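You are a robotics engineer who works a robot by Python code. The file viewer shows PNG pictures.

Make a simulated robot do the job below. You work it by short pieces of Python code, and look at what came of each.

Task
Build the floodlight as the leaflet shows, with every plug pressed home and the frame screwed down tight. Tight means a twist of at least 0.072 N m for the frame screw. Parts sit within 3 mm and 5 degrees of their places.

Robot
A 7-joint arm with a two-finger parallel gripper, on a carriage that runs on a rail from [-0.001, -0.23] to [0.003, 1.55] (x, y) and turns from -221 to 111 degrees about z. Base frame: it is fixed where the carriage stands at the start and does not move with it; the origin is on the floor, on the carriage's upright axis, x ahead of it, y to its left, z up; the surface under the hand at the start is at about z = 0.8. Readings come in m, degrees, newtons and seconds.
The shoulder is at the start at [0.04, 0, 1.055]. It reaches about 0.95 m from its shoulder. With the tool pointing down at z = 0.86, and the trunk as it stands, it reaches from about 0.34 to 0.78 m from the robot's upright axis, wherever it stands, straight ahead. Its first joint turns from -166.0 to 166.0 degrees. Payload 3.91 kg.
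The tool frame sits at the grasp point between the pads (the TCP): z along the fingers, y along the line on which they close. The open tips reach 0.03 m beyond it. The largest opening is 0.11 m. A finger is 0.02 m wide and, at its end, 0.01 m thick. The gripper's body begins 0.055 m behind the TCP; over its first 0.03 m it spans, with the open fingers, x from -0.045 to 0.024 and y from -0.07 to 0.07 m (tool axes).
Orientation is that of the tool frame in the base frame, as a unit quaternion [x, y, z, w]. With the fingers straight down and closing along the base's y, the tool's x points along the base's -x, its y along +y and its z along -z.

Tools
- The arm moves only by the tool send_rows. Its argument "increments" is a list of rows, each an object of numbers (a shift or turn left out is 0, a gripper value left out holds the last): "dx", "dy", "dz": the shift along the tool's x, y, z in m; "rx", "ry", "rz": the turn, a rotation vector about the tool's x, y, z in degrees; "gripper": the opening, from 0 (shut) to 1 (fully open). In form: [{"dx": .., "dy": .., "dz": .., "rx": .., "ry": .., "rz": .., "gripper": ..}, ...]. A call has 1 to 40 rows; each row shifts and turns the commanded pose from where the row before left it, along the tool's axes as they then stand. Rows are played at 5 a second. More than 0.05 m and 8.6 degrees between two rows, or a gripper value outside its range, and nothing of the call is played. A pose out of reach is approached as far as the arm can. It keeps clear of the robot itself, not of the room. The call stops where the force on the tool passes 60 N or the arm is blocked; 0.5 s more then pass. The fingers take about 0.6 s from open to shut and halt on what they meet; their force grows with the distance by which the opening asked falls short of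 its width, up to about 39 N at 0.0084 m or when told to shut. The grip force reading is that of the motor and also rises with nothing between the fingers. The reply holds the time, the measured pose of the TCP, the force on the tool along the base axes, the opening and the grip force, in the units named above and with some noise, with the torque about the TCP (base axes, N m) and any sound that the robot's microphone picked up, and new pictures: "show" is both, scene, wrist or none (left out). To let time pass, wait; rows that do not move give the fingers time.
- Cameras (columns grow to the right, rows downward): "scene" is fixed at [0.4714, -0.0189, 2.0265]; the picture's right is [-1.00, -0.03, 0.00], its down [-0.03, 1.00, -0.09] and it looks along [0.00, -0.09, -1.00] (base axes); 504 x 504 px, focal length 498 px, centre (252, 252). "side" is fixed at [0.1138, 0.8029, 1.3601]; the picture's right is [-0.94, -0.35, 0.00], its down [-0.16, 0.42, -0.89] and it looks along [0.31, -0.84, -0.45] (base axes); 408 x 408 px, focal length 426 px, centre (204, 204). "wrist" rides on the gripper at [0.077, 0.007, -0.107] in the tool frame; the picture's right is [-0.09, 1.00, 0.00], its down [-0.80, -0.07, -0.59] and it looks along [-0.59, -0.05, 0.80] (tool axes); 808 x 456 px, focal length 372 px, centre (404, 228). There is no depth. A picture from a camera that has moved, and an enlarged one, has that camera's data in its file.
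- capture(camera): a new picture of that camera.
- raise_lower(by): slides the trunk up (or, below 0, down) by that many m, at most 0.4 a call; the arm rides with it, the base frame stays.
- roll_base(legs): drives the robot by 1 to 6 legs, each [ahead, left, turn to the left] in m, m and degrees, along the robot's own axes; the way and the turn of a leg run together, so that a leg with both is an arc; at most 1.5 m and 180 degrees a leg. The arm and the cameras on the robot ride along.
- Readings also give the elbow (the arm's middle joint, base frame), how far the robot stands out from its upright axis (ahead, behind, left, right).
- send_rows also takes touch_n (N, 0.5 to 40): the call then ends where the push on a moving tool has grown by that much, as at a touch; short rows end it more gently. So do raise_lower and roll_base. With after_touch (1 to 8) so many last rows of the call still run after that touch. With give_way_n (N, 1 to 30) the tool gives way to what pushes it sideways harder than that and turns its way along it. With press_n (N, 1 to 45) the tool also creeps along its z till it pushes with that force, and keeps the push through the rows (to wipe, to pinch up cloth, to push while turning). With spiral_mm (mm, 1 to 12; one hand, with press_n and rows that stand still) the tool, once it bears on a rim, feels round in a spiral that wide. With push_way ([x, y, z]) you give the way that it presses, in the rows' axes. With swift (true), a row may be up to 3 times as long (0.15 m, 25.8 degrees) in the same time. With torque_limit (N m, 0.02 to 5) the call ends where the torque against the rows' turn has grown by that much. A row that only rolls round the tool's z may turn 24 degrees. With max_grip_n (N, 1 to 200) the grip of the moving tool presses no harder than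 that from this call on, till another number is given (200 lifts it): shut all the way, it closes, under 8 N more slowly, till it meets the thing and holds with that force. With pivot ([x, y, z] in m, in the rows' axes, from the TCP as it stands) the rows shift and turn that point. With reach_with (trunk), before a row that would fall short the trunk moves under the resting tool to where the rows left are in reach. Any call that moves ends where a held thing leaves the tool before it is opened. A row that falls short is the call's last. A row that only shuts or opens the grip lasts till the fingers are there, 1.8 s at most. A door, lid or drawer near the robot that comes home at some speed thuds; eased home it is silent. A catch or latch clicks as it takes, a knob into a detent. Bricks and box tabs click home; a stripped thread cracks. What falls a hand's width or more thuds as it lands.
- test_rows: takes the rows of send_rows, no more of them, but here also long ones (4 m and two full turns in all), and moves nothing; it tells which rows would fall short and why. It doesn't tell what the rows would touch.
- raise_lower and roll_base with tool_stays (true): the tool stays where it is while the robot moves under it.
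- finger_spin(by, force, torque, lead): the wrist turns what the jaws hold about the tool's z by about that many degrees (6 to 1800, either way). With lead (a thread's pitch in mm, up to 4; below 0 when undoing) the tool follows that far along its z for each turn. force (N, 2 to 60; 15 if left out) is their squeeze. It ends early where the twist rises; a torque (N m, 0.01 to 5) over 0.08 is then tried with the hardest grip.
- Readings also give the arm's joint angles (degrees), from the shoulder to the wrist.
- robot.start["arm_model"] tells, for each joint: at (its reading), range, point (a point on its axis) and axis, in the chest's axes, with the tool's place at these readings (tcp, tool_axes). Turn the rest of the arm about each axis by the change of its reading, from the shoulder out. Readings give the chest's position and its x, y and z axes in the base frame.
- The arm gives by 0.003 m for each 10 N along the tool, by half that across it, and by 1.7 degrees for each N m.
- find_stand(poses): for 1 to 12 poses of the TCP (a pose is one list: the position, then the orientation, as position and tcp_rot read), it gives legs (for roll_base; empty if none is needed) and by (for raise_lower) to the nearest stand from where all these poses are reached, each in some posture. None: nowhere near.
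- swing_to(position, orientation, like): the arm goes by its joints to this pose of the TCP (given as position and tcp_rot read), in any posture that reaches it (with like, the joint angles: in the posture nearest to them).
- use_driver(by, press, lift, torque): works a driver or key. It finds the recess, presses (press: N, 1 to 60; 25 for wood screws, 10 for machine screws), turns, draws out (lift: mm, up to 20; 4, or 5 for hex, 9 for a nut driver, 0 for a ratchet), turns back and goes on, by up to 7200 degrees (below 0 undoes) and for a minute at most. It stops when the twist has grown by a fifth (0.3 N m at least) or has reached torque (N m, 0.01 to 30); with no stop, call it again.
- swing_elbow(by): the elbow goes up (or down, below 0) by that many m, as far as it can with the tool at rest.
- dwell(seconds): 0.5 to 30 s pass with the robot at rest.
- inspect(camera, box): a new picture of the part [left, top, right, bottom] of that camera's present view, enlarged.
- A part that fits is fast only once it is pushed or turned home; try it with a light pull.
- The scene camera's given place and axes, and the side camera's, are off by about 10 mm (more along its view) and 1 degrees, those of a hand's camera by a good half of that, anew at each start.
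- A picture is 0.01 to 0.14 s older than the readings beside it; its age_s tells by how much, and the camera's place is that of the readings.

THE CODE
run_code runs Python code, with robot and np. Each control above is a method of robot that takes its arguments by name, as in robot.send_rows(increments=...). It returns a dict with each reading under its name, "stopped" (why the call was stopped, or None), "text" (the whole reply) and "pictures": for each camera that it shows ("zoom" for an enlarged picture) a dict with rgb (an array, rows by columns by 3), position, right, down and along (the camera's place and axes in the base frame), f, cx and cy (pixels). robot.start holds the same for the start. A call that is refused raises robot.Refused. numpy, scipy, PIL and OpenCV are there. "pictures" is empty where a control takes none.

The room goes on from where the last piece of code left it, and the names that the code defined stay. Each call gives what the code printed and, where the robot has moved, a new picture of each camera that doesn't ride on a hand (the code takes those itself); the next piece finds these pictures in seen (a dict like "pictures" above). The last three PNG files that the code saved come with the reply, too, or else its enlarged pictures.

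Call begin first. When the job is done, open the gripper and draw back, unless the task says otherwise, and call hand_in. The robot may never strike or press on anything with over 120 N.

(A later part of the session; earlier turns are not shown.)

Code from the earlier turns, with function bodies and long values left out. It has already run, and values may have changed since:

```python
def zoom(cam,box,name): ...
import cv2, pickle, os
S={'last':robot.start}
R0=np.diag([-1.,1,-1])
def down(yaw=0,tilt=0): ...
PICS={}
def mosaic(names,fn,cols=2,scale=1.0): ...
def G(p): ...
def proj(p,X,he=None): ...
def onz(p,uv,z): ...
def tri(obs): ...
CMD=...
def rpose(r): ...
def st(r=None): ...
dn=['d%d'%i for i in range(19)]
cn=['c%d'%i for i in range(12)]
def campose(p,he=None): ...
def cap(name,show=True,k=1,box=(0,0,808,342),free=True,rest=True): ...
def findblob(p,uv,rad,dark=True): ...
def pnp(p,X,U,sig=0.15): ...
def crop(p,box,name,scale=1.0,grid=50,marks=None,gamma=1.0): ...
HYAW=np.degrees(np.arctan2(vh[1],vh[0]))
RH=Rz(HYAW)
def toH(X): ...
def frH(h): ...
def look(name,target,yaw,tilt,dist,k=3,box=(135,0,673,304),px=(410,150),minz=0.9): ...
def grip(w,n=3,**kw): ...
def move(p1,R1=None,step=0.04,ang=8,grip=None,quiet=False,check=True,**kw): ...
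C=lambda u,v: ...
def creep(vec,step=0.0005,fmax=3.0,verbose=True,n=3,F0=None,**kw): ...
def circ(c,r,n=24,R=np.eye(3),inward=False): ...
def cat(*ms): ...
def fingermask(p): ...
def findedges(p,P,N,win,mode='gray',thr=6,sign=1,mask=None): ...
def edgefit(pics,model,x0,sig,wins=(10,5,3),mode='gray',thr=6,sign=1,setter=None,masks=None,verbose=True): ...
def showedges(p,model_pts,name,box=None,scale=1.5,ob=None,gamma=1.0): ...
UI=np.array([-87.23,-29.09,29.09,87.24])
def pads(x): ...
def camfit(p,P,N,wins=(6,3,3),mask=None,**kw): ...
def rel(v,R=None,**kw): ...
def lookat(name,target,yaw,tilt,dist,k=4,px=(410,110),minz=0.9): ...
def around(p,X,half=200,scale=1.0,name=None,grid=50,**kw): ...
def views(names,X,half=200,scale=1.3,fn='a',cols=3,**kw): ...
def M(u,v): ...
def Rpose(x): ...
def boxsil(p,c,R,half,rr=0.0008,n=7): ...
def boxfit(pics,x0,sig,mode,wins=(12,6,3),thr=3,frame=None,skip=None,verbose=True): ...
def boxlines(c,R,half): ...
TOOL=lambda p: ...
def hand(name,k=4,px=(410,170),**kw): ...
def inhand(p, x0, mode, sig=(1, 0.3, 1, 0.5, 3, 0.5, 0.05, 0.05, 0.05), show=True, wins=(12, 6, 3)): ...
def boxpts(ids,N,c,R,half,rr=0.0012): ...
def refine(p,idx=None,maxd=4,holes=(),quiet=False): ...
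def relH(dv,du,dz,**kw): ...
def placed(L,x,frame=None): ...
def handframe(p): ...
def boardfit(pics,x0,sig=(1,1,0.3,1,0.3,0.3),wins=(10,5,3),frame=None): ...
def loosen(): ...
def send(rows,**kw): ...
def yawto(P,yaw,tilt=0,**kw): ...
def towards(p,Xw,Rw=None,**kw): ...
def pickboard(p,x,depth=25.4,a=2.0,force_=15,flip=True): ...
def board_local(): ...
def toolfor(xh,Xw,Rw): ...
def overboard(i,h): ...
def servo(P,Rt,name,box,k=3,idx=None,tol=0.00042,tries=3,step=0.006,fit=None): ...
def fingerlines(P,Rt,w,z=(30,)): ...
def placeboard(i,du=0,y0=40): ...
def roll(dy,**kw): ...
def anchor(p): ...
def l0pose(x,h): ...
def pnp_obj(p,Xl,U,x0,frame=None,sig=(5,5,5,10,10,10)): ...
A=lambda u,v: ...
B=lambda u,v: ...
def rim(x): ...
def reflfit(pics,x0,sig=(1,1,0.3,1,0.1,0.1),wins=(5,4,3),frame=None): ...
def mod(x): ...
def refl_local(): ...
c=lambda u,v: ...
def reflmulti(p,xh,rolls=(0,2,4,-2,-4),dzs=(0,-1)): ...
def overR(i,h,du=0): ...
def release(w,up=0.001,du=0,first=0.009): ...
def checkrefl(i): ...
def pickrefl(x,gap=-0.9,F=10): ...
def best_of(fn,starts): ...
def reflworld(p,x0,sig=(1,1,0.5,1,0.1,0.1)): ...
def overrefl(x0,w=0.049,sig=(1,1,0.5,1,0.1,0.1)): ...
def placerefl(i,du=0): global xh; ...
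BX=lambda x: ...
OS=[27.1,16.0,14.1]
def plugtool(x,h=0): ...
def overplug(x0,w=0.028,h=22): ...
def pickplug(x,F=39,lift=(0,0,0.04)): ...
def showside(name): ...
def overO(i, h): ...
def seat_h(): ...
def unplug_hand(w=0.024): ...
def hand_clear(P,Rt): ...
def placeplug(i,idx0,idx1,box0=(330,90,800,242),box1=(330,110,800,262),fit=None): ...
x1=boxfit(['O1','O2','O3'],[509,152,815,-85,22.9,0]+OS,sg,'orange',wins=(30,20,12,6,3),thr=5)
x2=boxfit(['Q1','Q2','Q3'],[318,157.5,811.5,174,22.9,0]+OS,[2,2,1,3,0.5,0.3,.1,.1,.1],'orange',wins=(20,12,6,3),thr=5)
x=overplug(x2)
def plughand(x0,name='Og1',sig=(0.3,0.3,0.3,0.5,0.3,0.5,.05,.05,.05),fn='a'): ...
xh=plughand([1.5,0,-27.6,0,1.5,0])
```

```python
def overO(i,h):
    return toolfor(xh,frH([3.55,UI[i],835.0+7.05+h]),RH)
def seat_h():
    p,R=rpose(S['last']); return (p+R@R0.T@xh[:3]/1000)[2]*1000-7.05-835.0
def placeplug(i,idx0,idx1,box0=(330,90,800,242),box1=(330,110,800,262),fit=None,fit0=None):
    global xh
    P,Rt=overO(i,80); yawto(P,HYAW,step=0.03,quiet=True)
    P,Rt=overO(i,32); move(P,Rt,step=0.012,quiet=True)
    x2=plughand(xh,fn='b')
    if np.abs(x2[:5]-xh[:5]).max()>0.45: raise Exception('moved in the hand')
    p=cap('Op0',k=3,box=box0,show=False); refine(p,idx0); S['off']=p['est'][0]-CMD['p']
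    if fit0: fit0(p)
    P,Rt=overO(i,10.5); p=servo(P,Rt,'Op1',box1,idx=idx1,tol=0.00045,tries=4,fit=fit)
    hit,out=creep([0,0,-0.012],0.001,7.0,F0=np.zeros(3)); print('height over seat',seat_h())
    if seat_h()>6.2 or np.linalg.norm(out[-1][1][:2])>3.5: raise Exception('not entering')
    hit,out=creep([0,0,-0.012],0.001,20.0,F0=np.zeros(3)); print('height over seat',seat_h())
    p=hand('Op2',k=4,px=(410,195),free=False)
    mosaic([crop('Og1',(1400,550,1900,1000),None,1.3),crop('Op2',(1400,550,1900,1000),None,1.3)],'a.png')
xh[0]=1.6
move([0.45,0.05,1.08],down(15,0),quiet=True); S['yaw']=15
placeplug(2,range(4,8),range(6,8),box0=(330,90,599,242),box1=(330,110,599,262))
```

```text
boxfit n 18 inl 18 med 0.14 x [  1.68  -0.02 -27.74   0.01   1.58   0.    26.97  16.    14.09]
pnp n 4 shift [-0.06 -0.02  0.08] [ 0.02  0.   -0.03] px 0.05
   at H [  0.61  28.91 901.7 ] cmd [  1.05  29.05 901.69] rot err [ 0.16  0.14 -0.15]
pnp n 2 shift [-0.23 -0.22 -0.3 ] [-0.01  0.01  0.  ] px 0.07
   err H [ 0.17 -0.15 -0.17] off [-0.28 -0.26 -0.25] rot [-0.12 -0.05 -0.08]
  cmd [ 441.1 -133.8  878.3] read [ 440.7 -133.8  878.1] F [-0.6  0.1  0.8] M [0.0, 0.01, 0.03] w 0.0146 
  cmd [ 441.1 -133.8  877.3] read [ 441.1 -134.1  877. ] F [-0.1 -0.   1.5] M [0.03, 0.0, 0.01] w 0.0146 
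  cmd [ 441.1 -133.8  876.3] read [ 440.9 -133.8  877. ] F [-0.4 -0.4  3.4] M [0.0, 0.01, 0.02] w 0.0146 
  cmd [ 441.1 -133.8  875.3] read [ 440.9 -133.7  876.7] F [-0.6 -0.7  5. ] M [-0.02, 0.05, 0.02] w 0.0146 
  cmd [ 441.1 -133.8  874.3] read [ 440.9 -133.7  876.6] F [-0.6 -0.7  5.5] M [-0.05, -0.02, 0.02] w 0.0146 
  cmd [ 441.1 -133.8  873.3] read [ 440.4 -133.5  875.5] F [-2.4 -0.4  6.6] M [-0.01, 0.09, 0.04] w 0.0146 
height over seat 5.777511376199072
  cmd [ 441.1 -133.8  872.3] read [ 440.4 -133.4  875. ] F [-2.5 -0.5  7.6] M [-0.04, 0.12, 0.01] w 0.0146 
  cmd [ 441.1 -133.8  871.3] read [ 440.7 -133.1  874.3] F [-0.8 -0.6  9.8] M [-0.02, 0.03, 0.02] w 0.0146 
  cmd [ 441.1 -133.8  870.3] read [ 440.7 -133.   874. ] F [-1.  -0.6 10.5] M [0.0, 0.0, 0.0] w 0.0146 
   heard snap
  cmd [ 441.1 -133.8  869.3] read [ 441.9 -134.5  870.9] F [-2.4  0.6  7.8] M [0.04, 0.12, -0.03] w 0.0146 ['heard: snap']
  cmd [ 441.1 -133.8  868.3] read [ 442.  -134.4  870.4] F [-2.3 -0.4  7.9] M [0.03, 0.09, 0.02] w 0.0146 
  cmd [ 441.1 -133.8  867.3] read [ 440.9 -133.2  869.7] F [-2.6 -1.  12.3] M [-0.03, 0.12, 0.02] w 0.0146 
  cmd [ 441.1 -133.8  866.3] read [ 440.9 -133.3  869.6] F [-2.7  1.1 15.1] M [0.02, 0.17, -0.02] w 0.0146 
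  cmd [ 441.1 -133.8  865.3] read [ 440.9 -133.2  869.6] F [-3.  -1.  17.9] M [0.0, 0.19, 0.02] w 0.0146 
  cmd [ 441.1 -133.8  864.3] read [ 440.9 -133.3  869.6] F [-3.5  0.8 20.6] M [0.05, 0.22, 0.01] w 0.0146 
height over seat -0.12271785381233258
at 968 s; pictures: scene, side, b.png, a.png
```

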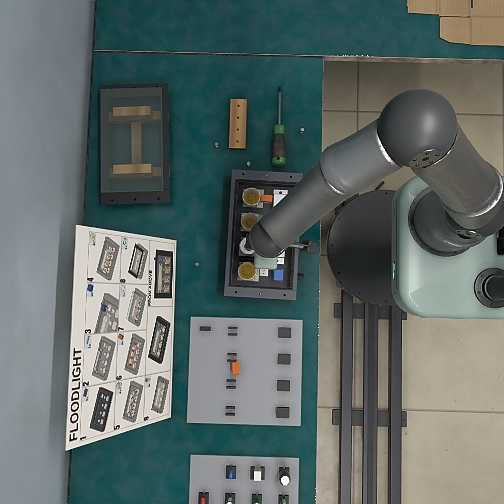

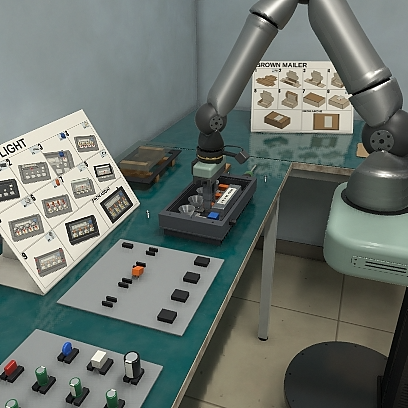

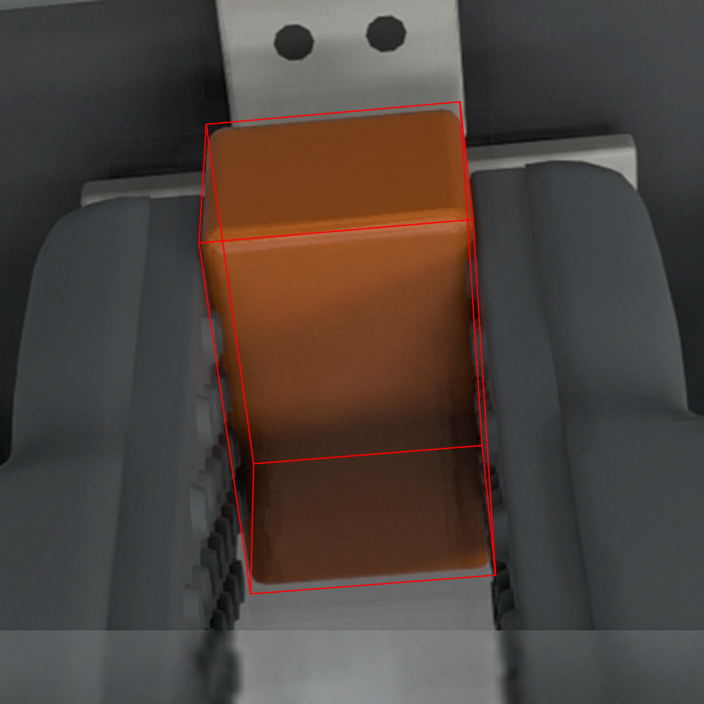

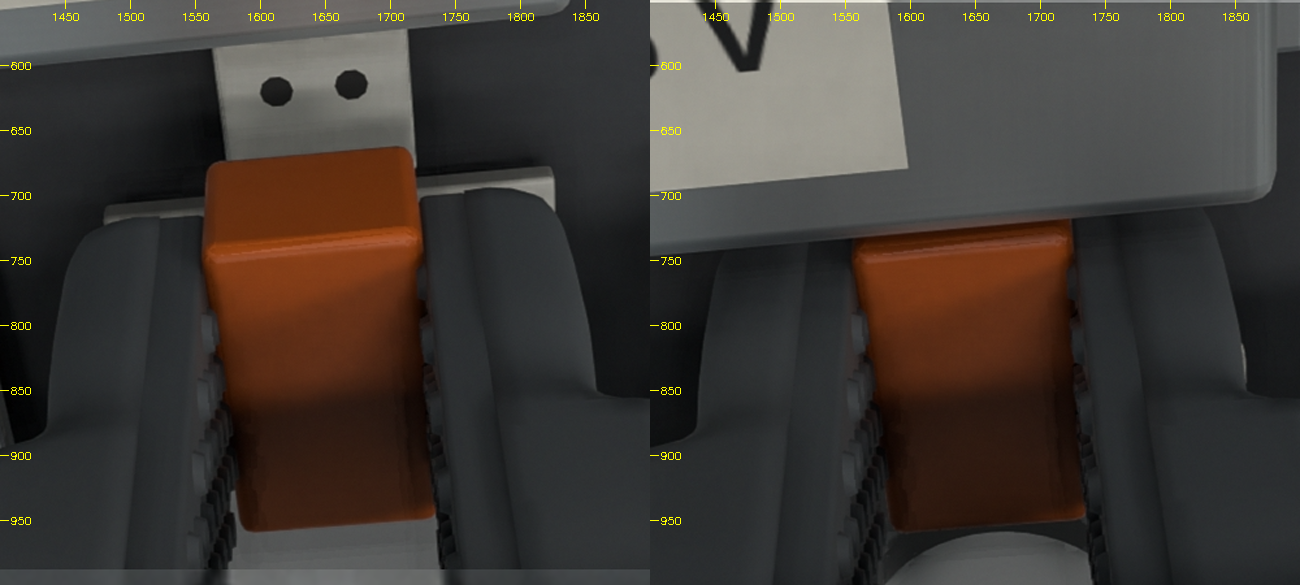

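```python
unplug_hand()
p=cap('t',k=2,box=(250,0,654,228),show=False); refine(p,range(6,8)); anchor(p)
x1[2]=815.5
x=overplug(x1,w=0.026); print(S['last']['joint angles'])
x=boxfit(['Og0'],x,[1,1,1,1.5,0.2,0.1,.02,.02,.02],'orange',wins=(10,5,3),thr=5)
views(['Og0'],x[:3]/1000,half=240,scale=1.4,marks=BX(x)+fingerlines(*plugtool(x),26),gamma=0.8);
```

```text
pull -3.04 height over seat -0.02271655755168922
t 977.5 p [ 0.4408 -0.1332  0.8697] d_cmd [-0.2  0.4 -0.9] ypr [-2.2 -1.5 -0.1] F [-0.14, -0.02, 0.07] M [0.0, 0.0, -0.03] w 0.0236 ff 0.1 stop None
  cmd [ 440.5 -133.3  891.8] read [ 440.4 -133.9  891.2] F [-0.  0. -0.] M [0.0, -0.04, 0.0] w 0.0236 
pnp n 2 shift [-0.05  0.2   0.02] [ 0.02  0.   -0.  ] px 0.04
   at H [  1.88  29.19 956.45] cmd [  1.74  29.17 956.51] rot err [-0.01 -0.01 -0.02]
t 992.3 p [0.5049 0.1357 0.86  ] d_cmd [ 1.4  0.5 -0.4] ypr [-85.6  22.9   0.2] F [0.28, 0.13, 0.1] M [-0.03, -0.02, 0.01] w 0.0257 ff 0.0 stop None
boxfit n 42 inl 39 med 0.21 x [502.4  151.73 816.83 -85.31  22.9   -0.01  27.1   16.    14.1 ]
[-5.6, 47.4, 31.7, 99.6, -3.6, 28.5, 115.1]
boxfit n 42 inl 39 med 0.2 x [502.4  151.73 816.89 -85.31  22.9   -0.01  27.11  16.    14.1 ]
at 993 s; pictures: scene, side, a.png
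```

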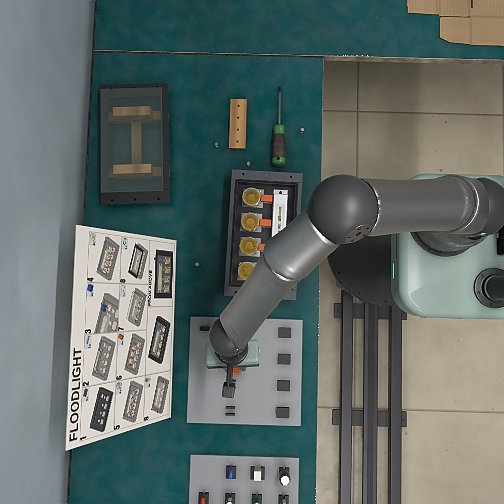

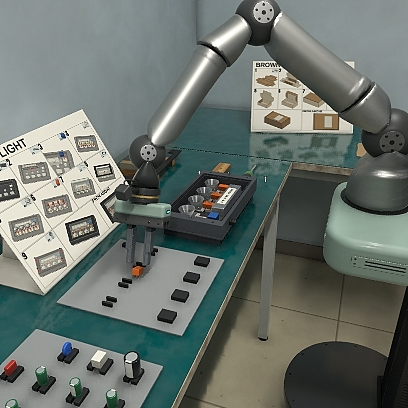

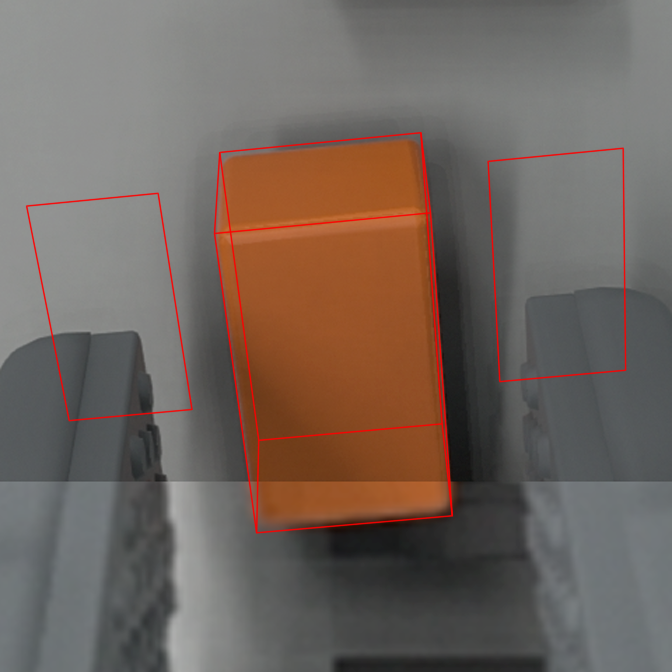

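```python
x[6:]=OS
xh=pickplug(x,lift=(0,0.005,0.04))
os.rename('a.png','b.png')
move([0.48,0.13,0.98],down(-70,0),step=0.025,quiet=True); S['yaw']=-70
showside('Os')
xh2=plughand(xh,fn=None)
```

```text
cmd [502.8 143.4 841.6] read [502.2 143.2 841.7] F [-0.1  0.  -0.4] M [0.03, 0.0, -0.01] w 0.0257 
t 1001.5 p [0.5023 0.1432 0.8418] d_cmd [-0.5 -0.2  0.2] ypr [-85.1  22.9   0.2] F [0.08, 0.06, -0.34] M [-0.02, 0.01, 0.02] w 0.0205 ff 0.0 stop None
t 1003.3 p [0.5022 0.1432 0.8418] d_cmd [-0.6 -0.2  0.2] ypr [-85.1  22.9   0.2] F [-0.03, -0.13, -0.03] M [-0.02, -0.02, -0.03] w 0.0148 ff 38.8 stop None
t 1004.5 p [0.5028 0.1435 0.8534] d_cmd [ 0.   0.1 -0.2] ypr [-85.1  22.9   0.2] F [0.1, -0.6, -0.5] M [-0.04, 0.0, -0.03] w 0.0148 ff 39.4 stop None
t 1005.8 p [0.5023 0.1475 0.8943] d_cmd [-0.4 -0.8  0.6] ypr [-85.1  22.9   0.2] F [-0.5, 0.6, 0.5] M [0.05, 0.01, -0.05] w 0.0148 ff 39.4 stop None
boxfit n 18 inl 18 med 0.17 x [  1.12  -0.04 -26.64   0.05   0.06  -0.01  27.09  16.01  14.1 ]
2555.8 0.6565385441845741
boxfit n 18 inl 18 med 0.1 x [  1.12  -0.03 -26.56   0.08   0.05  -0.03  27.11  16.    14.1 ]
at 1013 s; pictures: scene, side, b.png, a.png
```

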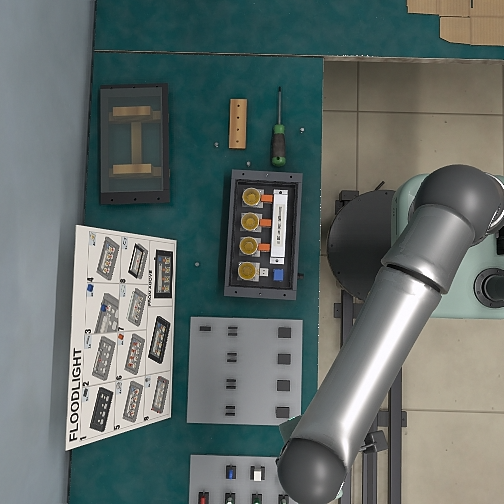

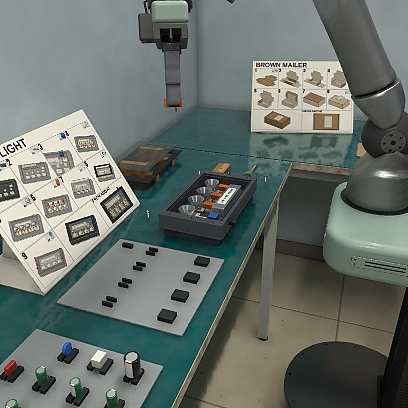

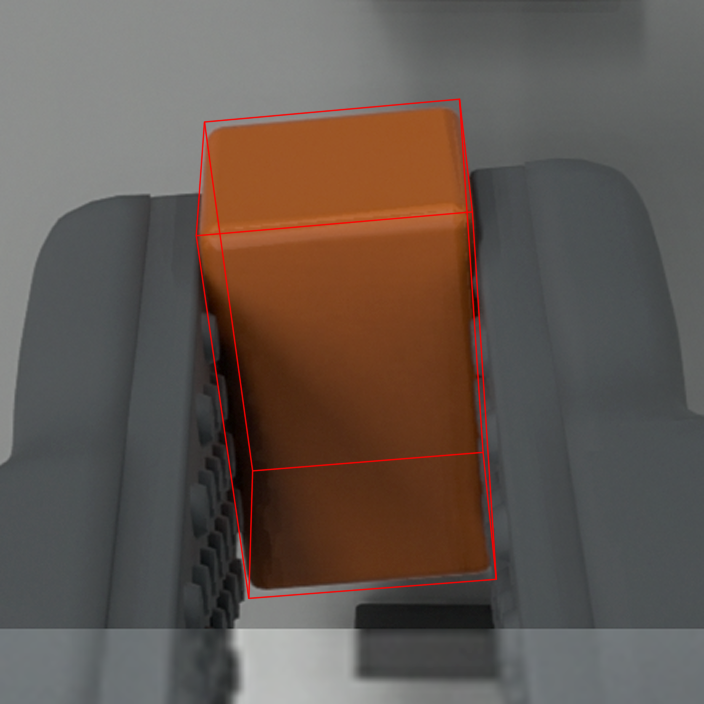

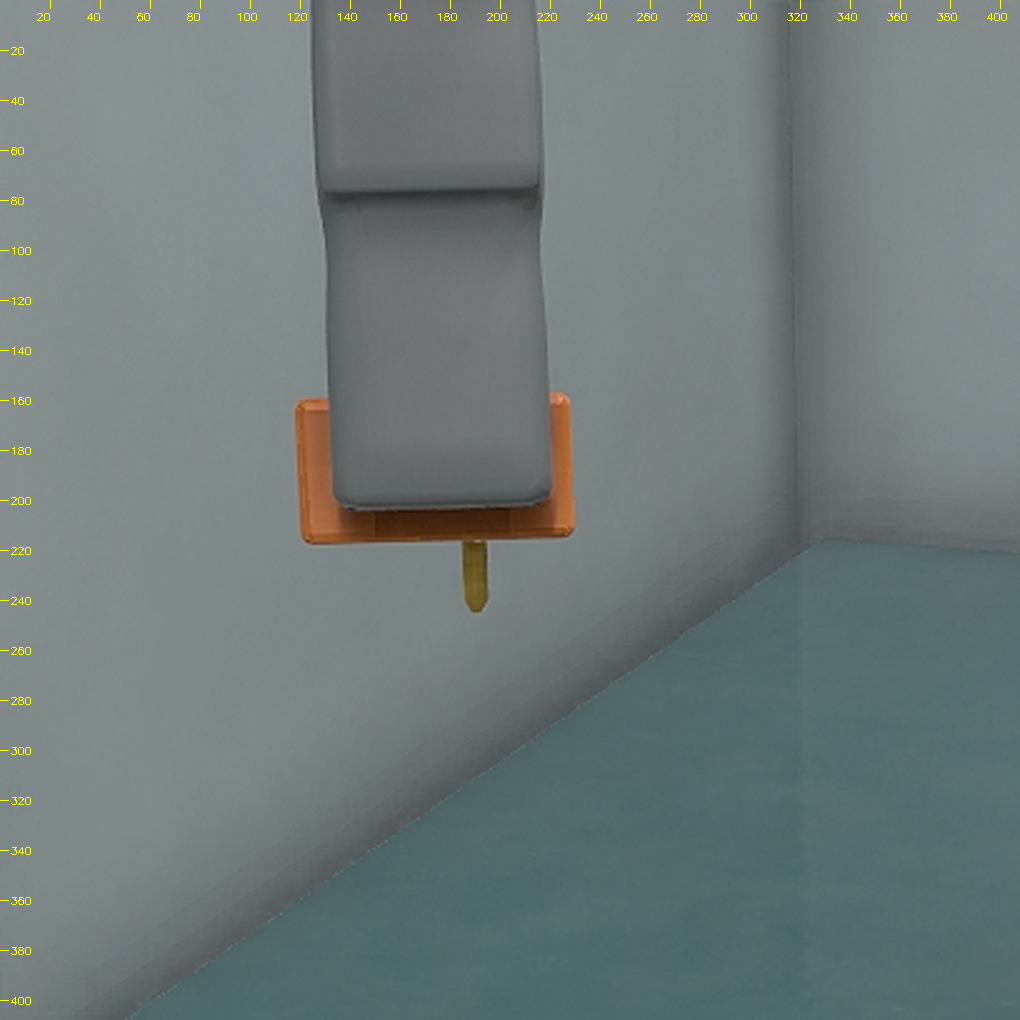

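```python
xh=np.r_[0.85,0,-26.2,0,0,0,OS]
MK={}
def holeblob(p,X):
    p=G(p); c,_=campose(p); u=proj(p,X)[0]; return findblob(p,u,p['f']*0.0026/np.linalg.norm(X-c))
def fit0(p):
    b=holeblob(p,frH([-50.0,138.2,861.8])); MK['h']=onz(p,b,0.8618); print('hole mark',toH(MK['h']))
def fit1(p):
    b=holeblob(p,MK['h']); pnp(p,[MK['h']],[b])
move([0.45,0.05,1.08],down(15,0),quiet=True); S['yaw']=15
placeplug(3,range(6,8),None,box0=(330,30,599,182),box1=(330,30,599,182),fit=fit1,fit0=fit0)
```

```text
boxfit n 19 inl 19 med 0.13 x [  1.18  -0.05 -28.2    0.01   0.04  -0.02  27.08  16.01  14.09]
Traceback (most recent call last):
  File "code117", line 11, in <module>
    placeplug(3,range(6,8),None,box0=(330,30,599,182),box1=(330,30,599,182),fit=fit1,fit0=fit0)
    ~~~~~~~~~^^^^^^^^^^^^^^^^^^^^^^^^^^^^^^^^^^^^^^^^^^^^^^^^^^^^^^^^^^^^^^^^^^^^^^^^^^^^^^^^^^
  File "code114", line 11, in placeplug
    if np.abs(x2[:5]-xh[:5]).max()>0.45: raise Exception('moved in the hand')
                                         ^^^^^^^^^^^^^^^^^^^^^^^^^^^^^^^^^^^^
Exception: moved in the hand
at 1018 s; pictures: scene, side, b.png
```

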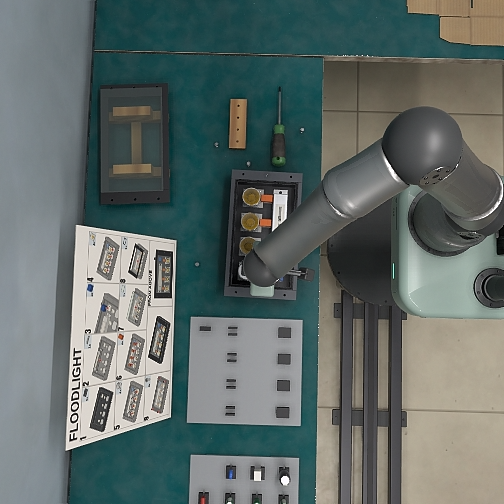

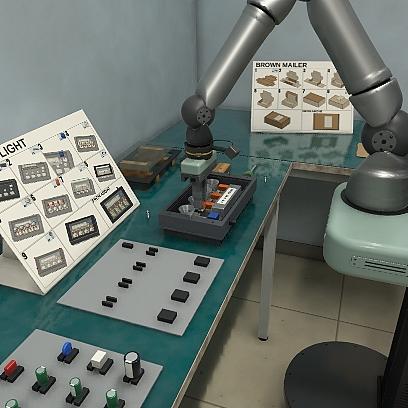

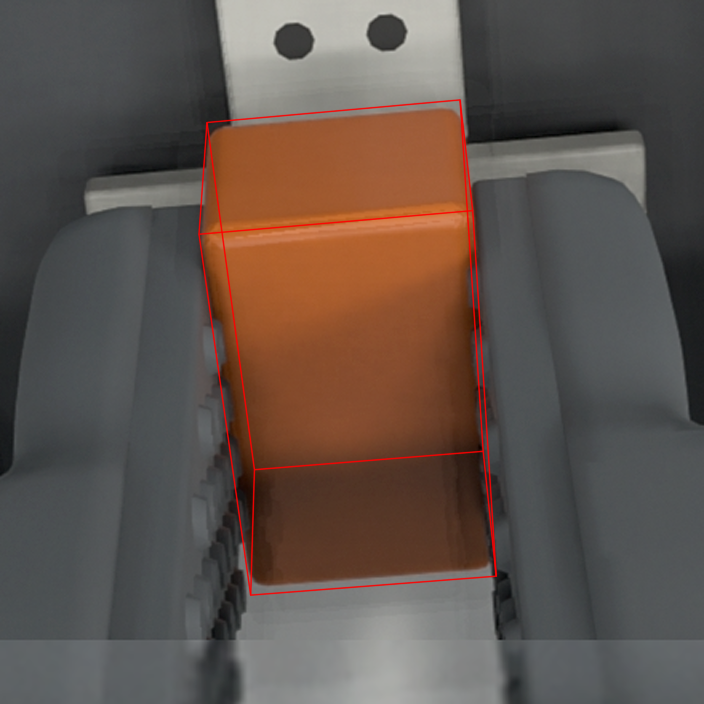

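```python
xh=np.r_[0.95,0,-27.9,0,0,0,OS]
placeplug(3,range(6,8),None,box0=(330,30,599,182),box1=(330,30,599,182),fit=fit1,fit0=fit0)
```

```text
boxfit n 19 inl 19 med 0.09 x [  1.02  -0.04 -27.94   0.01   0.04  -0.02  27.02  16.01  14.09]
pnp n 1 shift [-0.25  0.14 -0.11] [0.01 0.01 0.  ] px 0.01
   at H [  2.5   87.29 902.  ] cmd [  2.62  87.24 901.94] rot err [ 0.06  0.1  -0.05]
hole mark [-50.1924 138.4107 861.8   ]
pnp n 1 shift [ 0.16 -0.03  0.03] [ 0. -0. -0.] px 0.0
   err H [-0.1  -0.31  0.29] off [-0.07 -0.16  0.21] rot [ 0.08  0.1  -0.07]
  cmd [444.1 -76.  877.5] read [444.9 -75.8 877.4] F [-0.2 -0.   0.7] M [0.0, -0.01, -0.01] w 0.0144 
  cmd [444.1 -76.  876.5] read [444.9 -75.9 876.9] F [0.  0.2 1.7] M [0.01, -0.01, 0.02] w 0.0144 
  cmd [444.1 -76.  875.5] read [443.6 -76.  877.1] F [-0.1 -0.2  3.4] M [0.03, 0.01, -0.02] w 0.0144 
  cmd [444.1 -76.  874.5] read [443.6 -76.  876.8] F [-0.2  0.1  4.9] M [-0.05, 0.01, 0.01] w 0.0144 
  cmd [444.1 -76.  873.5] read [443.6 -76.  876.7] F [ 0.2 -0.1  5.8] M [0.0, 0.08, 0.03] w 0.0144 
  cmd [444.1 -76.  872.5] read [445.1 -76.8 874.9] F [-0.3 -0.2  7.4] M [-0.02, 0.05, 0.01] w 0.0144 
height over seat 4.948176162053187
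  cmd [444.1 -76.  871.5] read [445.1 -76.8 874.5] F [-0.2 -0.5  8.3] M [0.0, 0.02, 0.01] w 0.0144 
  cmd [444.1 -76.  870.5] read [444.  -76.  874.8] F [-0.1 -0.1  9.5] M [0.0, 0.04, 0.01] w 0.0144 
  cmd [444.1 -76.  869.5] read [444.  -76.  874.6] F [ 0.  -0.6 10.7] M [-0.04, 0.05, 0.01] w 0.0144 
   heard snap
  cmd [444.1 -76.  868.5] read [445.  -75.  871.5] F [ 0.1 -0.2  8.1] M [-0.04, 0.01, 0.03] w 0.0144 ['heard: snap']
  cmd [444.1 -76.  867.5] read [444.1 -75.5 869.6] F [ 0.2 -0.8  9.2] M [-0.02, -0.02, 0.02] w 0.0144 
  cmd [444.1 -76.  866.5] read [444.1 -75.5 869.6] F [-0.1 -1.1 11.7] M [-0.06, 0.02, -0.02] w 0.0144 
  cmd [444.1 -76.  865.5] read [444.1 -75.5 869.6] F [-0.5 -1.6 14. ] M [-0.02, -0.01, -0.01] w 0.0144 
  cmd [444.1 -76.  864.5] read [444.1 -75.5 869.6] F [-0.5 -1.4 17. ] M [-0.06, 0.03, 0.03] w 0.0144 
  cmd [444.1 -76.  863.5] read [444.1 -75.4 869.6] F [-0.8 -1.5 19.7] M [-0.09, 0.09, -0.01] w 0.0144 
  cmd [444.1 -76.  862.5] read [444.1 -75.4 869.5] F [-1.4 -1.7 22.2] M [-0.1, 0.05, 0.02] w 0.0144 
height over seat -0.4499999999999318
at 1040 s; pictures: scene, side, b.png, a.png
```

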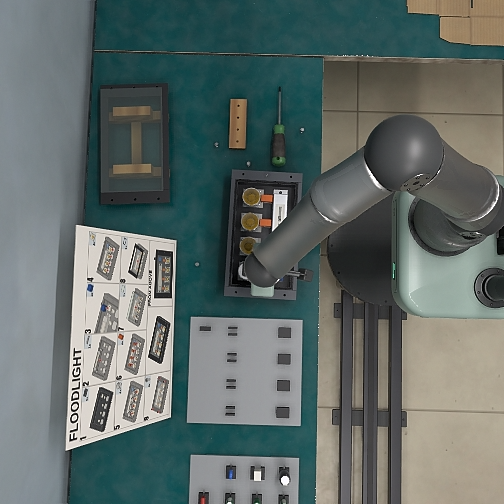

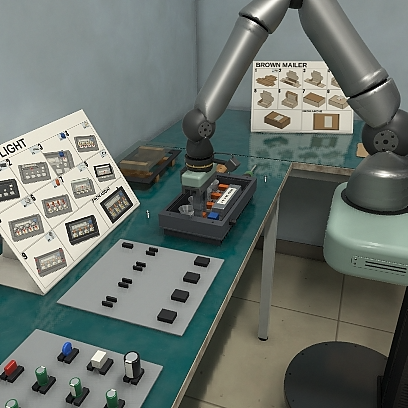

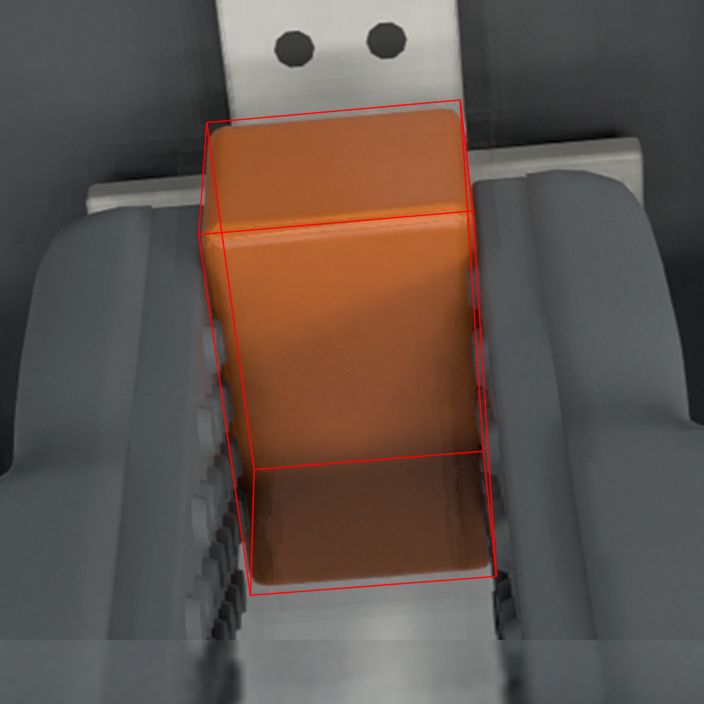

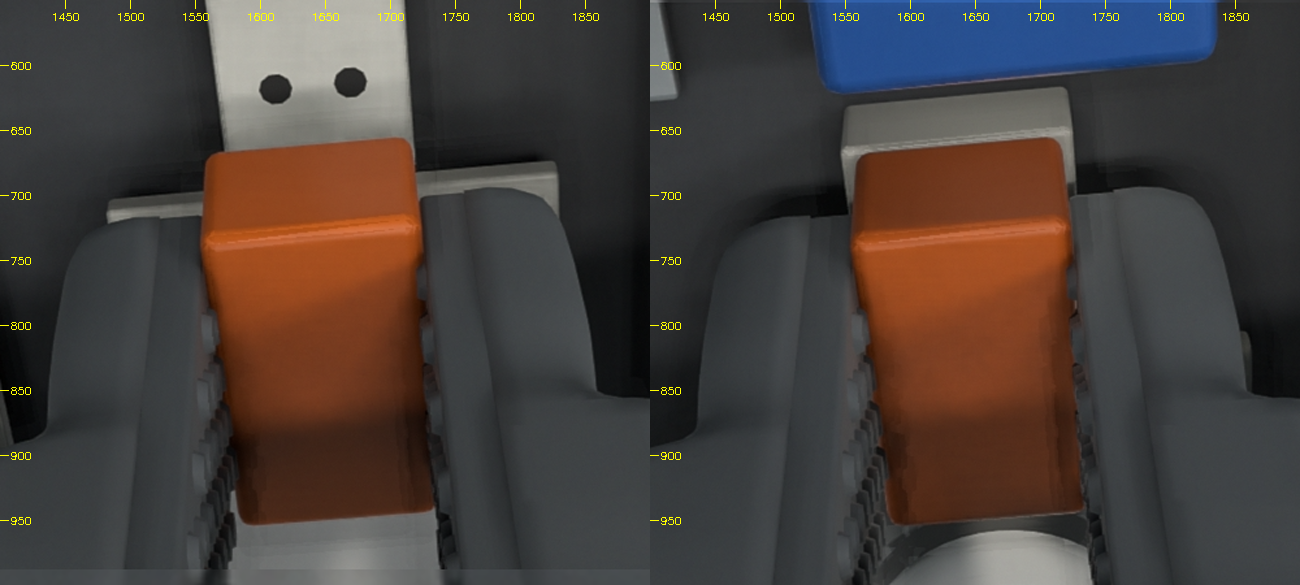

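```python
unplug_hand(); grip(0.11)
for P in ([0.45,-0.12,1.0],[0.46,-0.2,1.02]): move(P,down(0,0),quiet=True); cap('t',show=False)
look('K3',[0.445,-0.163,0.86],0,-25,0.31,k=3,box=(135,0,673,304),px=(410,100))
look('K4',[0.445,-0.163,0.86],0,15,0.31,k=3,box=(135,0,673,304),px=(410,130))
crop('K3',(500,0,1950,700),'a',grid=100,gamma=0.7); crop('K4',(500,100,1950,700),'b',grid=100,gamma=0.7);
```

```text
pull -3.45 height over seat -0.34999999999990905
t 1049.5 p [ 0.4441 -0.0754  0.8696] d_cmd [ 0.   0.3 -0.5] ypr [-2.1  0.   0. ] F [-0.2, -0.04, -0.07] M [-0.02, 0.0, -0.01] w 0.0236 ff 0.1 stop None
  cmd [444.2 -75.2 891.4] read [444.2 -75.6 891.4] F [ 0.2 -0.2 -0.2] M [0.01, -0.01, 0.01] w 0.0236 
K3 [ 0.516 -0.163  1.042] [21.6, 35.9, 37.9, 86.9, -14.9, 89.0, 19.0]
K4 [ 0.364 -0.161  1.032] [36.7, -12.4, 40.6, 140.1, 11.9, 34.9, -4.7]
at 1066 s; pictures: scene, side, a.png, b.png
```

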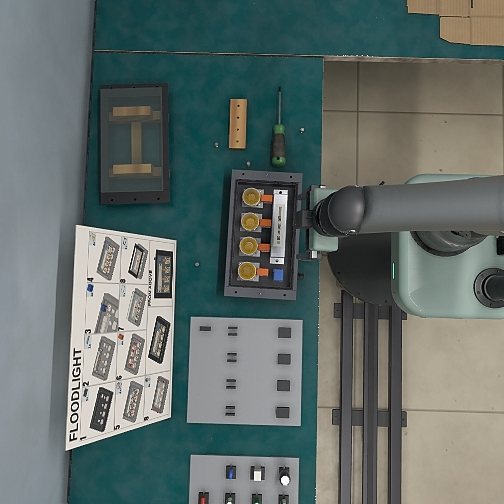

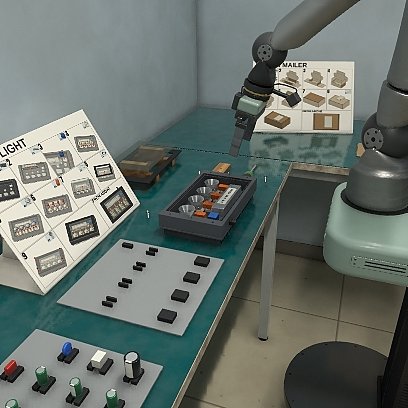

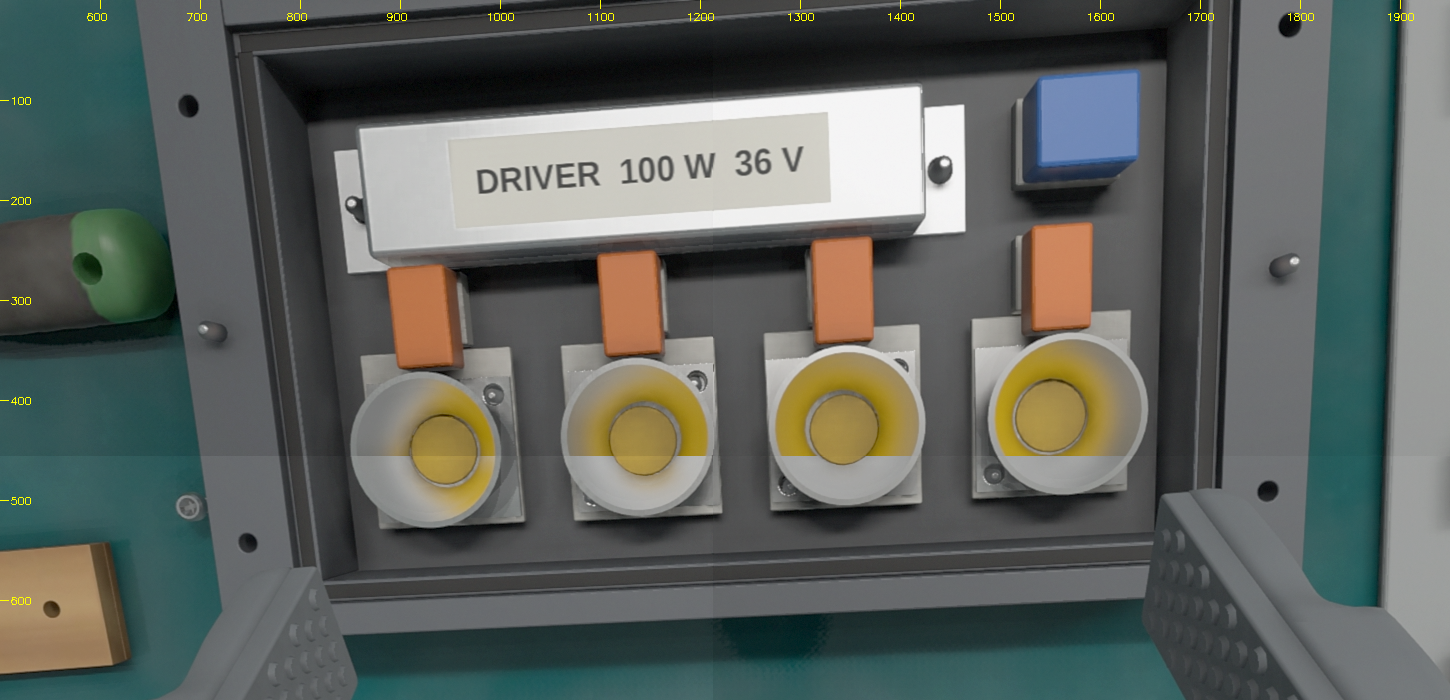

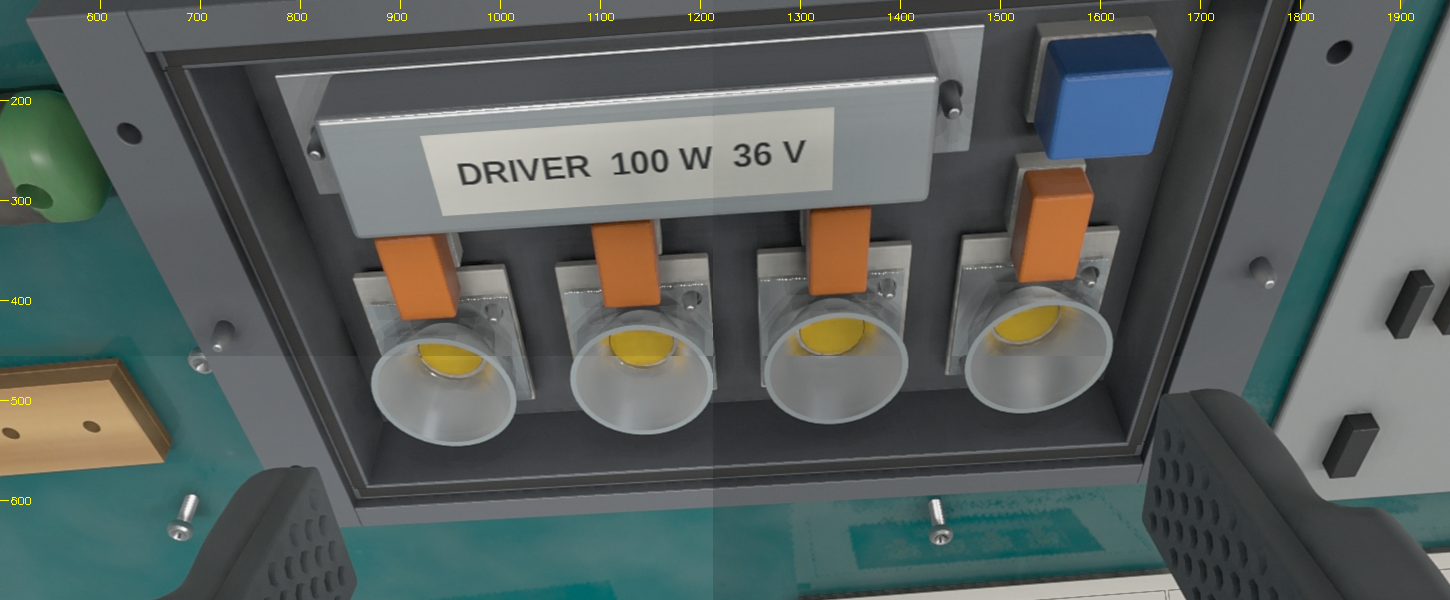

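```python
HH=[]
for v,u in((-50.2,-138.4),(-50.2,138.4),(62.5,-138.4),(62.5,138.4)):
    X=frH([v,u,861.8]); ob=[]
    for k in dn+cn+['H1','K1','K2']:
        p=PICS[k]; q=proj(p,X)[0]; h,w=np.asarray(p['rgb']).shape[:2]
        if not(8<q[0]<w-8 and 8<q[1]<h-8) or fingermask(p)[int(q[1]),int(q[0])]: continue
        if (X-campose(p)[0])@campose(p)[1][:,2]<0: continue
        b=holeblob(p,X)
        if b is not None and np.linalg.norm(b-q)<3*p.get('k',1): ob.append((k,b))
    X,res=tri(ob); HH.append(X); print(len(ob),np.round(toH(X),2),np.round(np.median(res),2))
HH=np.array(HH)
def refineH(p,idx=range(4),sig=0.2):
    p=G(p); p['est']=p.setdefault('est0',p['est']); Xo=[];Uo=[]; h,w=np.asarray(p['rgb']).shape[:2]
    for i in idx:
        q=proj(p,HH[i])[0]
        if not(8<q[0]<w-8 and 8<q[1]<h-8) or fingermask(p)[int(q[1]),int(q[0])]: continue
        b=holeblob(p,HH[i])
        if b is not None and np.linalg.norm(b-q)<5*p['k']: Xo.append(HH[i]);Uo.append(b)
    if Xo: pnp(p,Xo,Uo,sig)
    print('   at H',np.round(toH(p['est'][0]),2),'cmd',np.round(toH(CMD['p']),2)); return len(Xo)
refineH('K3'); refineH('K4')
def ortho(p,hc,size,z,res=0.1,gamma=0.6):
    """picture of the plane z in housing axes: right = +u, down = +v"""
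    p=G(p); n=int(size/res); a=(np.arange(n)+.5)*res-size/2
    V,U=np.meshgrid(hc[0]+a,hc[1]+a,indexing='ij'); X=frH(np.stack([V.ravel(),U.ravel(),np.full(V.size,z)],1)); q=proj(p,X).reshape(n,n,2).astype(np.float32)-.5
    im=cv2.remap(np.asarray(p['rgb']).astype(np.uint8),q[...,0],q[...,1],cv2.INTER_CUBIC); im=(255*(im/255.)**gamma).astype(np.uint8)
    for t in range(int(np.ceil(hc[1]-size/2)),int(hc[1]+size/2)+1):
        X_=int((t-hc[1]+size/2)/res); cv2.line(im,(X_,0),(X_,10 if t%5==0 else 4),(255,255,0),1)
        if t%5==0: cv2.putText(im,str(t),(X_-12,22),0,0.35,(255,255,0),1)
    for t in range(int(np.ceil(hc[0]-size/2)),int(hc[0]+size/2)+1):
        Y=int((t-hc[0]+size/2)/res); cv2.line(im,(0,Y),(10 if t%5==0 else 4,Y),(255,255,0),1)
        if t%5==0: cv2.putText(im,str(t),(12,Y+4),0,0.35,(255,255,0),1)
    return im
mosaic([ortho('H1',(-65,-130),40,861.8,0.08),ortho('H1',(-65,130),40,861.8,0.08),ortho('K3',(75,-110),40,861.8,0.08),ortho('K4',(75,125),40,861.8,0.08),ortho('K4',(-65,-130),40,861.8,0.08),ortho('K4',(75,-125),40,861.8,0.08)],'a.png',3)
```

```text
17 [ -50.24 -138.3   861.73] 0.07
18 [-50.2  138.44 861.81] 0.06
9 [  62.1  -138.4   861.69] 0.08
11 [ 62.07 138.47 861.66] 0.09
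pnp n 4 shift [-0.56 -0.31  0.17] [-0.01  0.03  0.03] px 0.12
   at H [  76.18    2.29 1042.1 ] cmd [ -75.01   -0.87 1031.87]
pnp n 2 shift [-0.53 -0.16  0.09] [-0.02  0.04 -0.01] px 0.03
   at H [ -75.67   -1.39 1031.85] cmd [ -75.01   -0.87 1031.87]
at 1066 s; pictures: a.png
```

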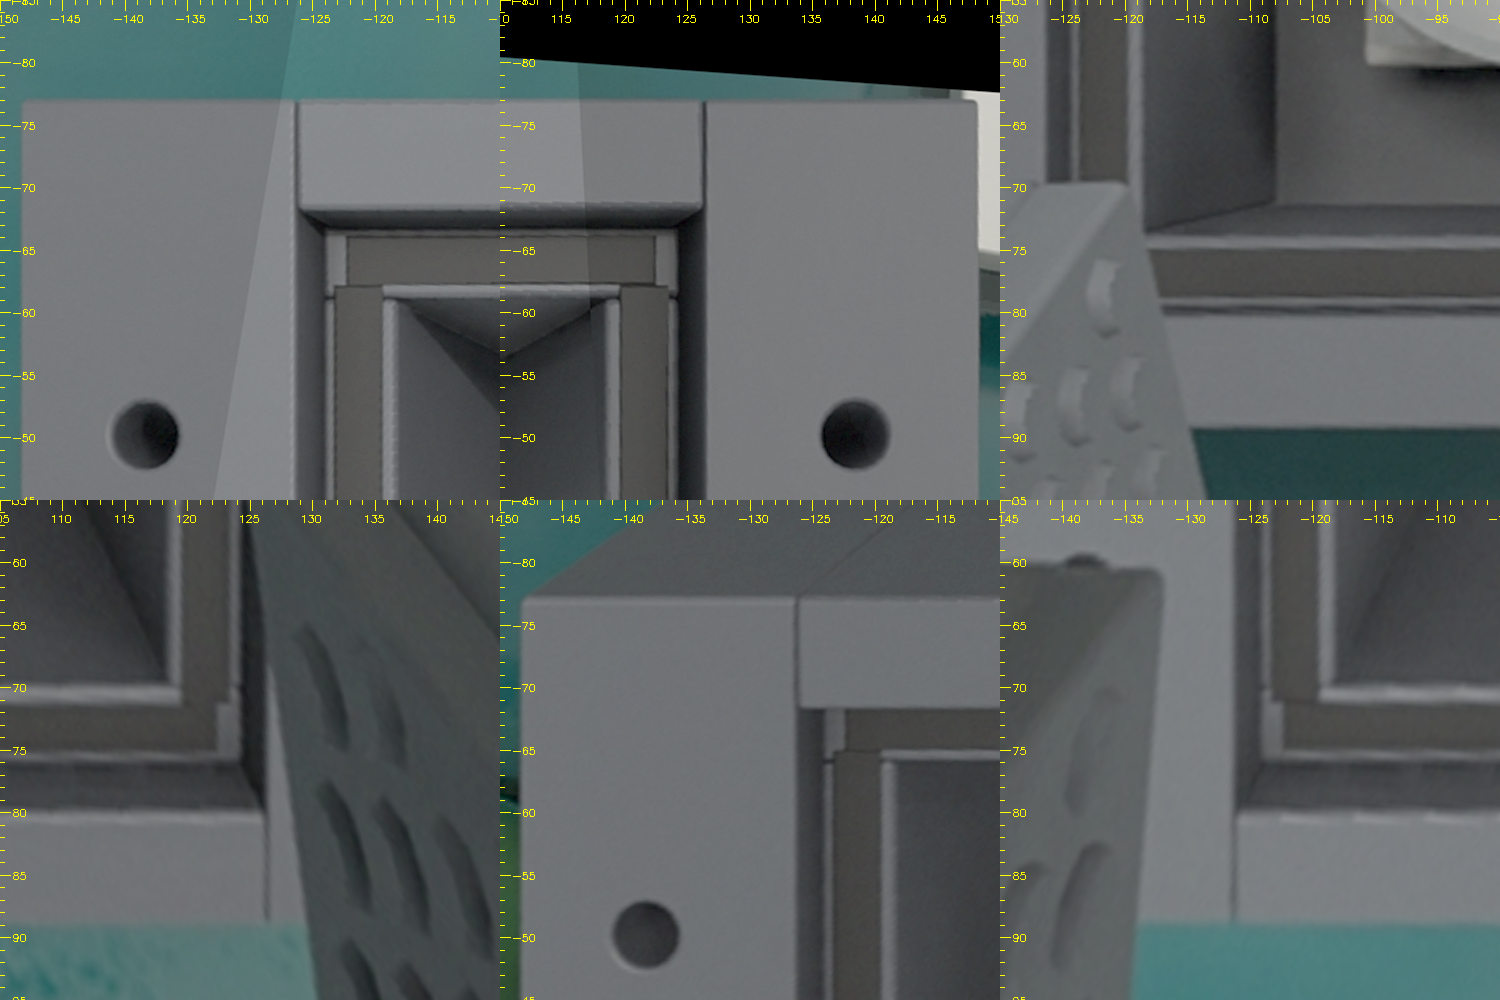

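```python
anchor('K4')
move([0.5,-0.3,1.03],down(0,0),quiet=True)
look('S1',[0.72,-0.383,0.858],0,-5,0.30,k=3,box=(135,0,673,304),px=(410,90))
look('S2',[0.72,-0.383,0.858],0,35,0.32,k=3,box=(135,0,673,304),px=(410,130))
crop('S1',(500,0,1950,800),'a',grid=100,gamma=0.7); crop('S2',(500,100,1950,800),'b',grid=100,gamma=0.7);
```

```text
Traceback (most recent call last):
  File "code121", line 4, in <module>
    look('S1',[0.72,-0.383,0.858],0,-5,0.30,k=3,box=(135,0,673,304),px=(410,90))
    ~~~~^^^^^^^^^^^^^^^^^^^^^^^^^^^^^^^^^^^^^^^^^^^^^^^^^^^^^^^^^^^^^^^^^^^^^^^^
  File "code23", line 4, in look
    r=move(P,R,quiet=True); p=cap(name,k=k,box=box,show=False); print(name,np.round(P,3),r['joint angles']); return p
  File "code29", line 17, in move
    if not t.startswith('every row'): raise Exception('not in reach: '+t)
                                      ^^^^^^^^^^^^^^^^^^^^^^^^^^^^^^^^^^^
Exception: not in reach: would fall short: row 7 (row 7: the arm is stretched; short by 0.016 m and 0.0 degrees; no clear posture reaches the last pose from here; it does with the tool turned by [0.0, -30.0, 0.0] degrees about the base axes; with reach_with the robot looks for a place from which the rows are in reach)
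at 1067 s; pictures: scene, side
```

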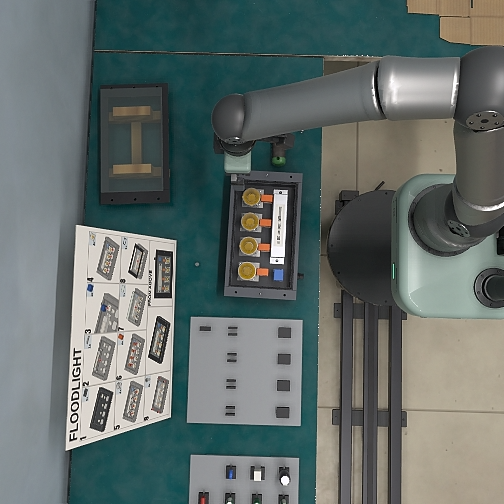

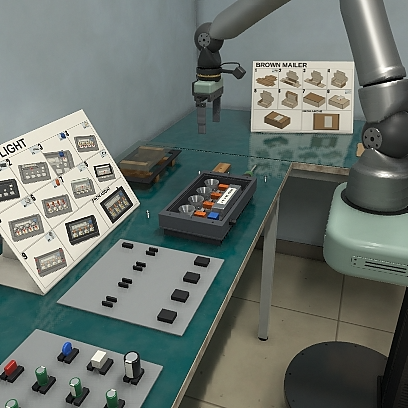

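```python
S['yaw']=0
print(st())
zoom('scene',[0,0,504,504],'sc.png')
```

```text
t 1067.3 p [ 0.4984 -0.3003  1.0299] d_cmd [-1.5 -0.3 -0.1] ypr [ 0.2 -0.   0.3] F [0.0, -0.7, 0.5] M [0.01, -0.02, 0.0] w 0.1094 ff 0.1 stop None
None
at 1067 s; pictures: sc.png
```

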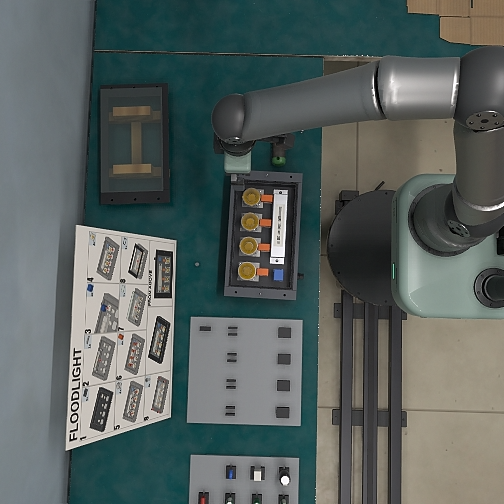

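```python
zoom('scene',[110,225,190,305],'lf1.png')
zoom('scene',[80,70,220,210],'gl.png')
showside('sd.png')
```

```text
2555.8 0.6565385441845741
at 1072 s; pictures: scene, side, lf1.png, gl.png, a.png
```

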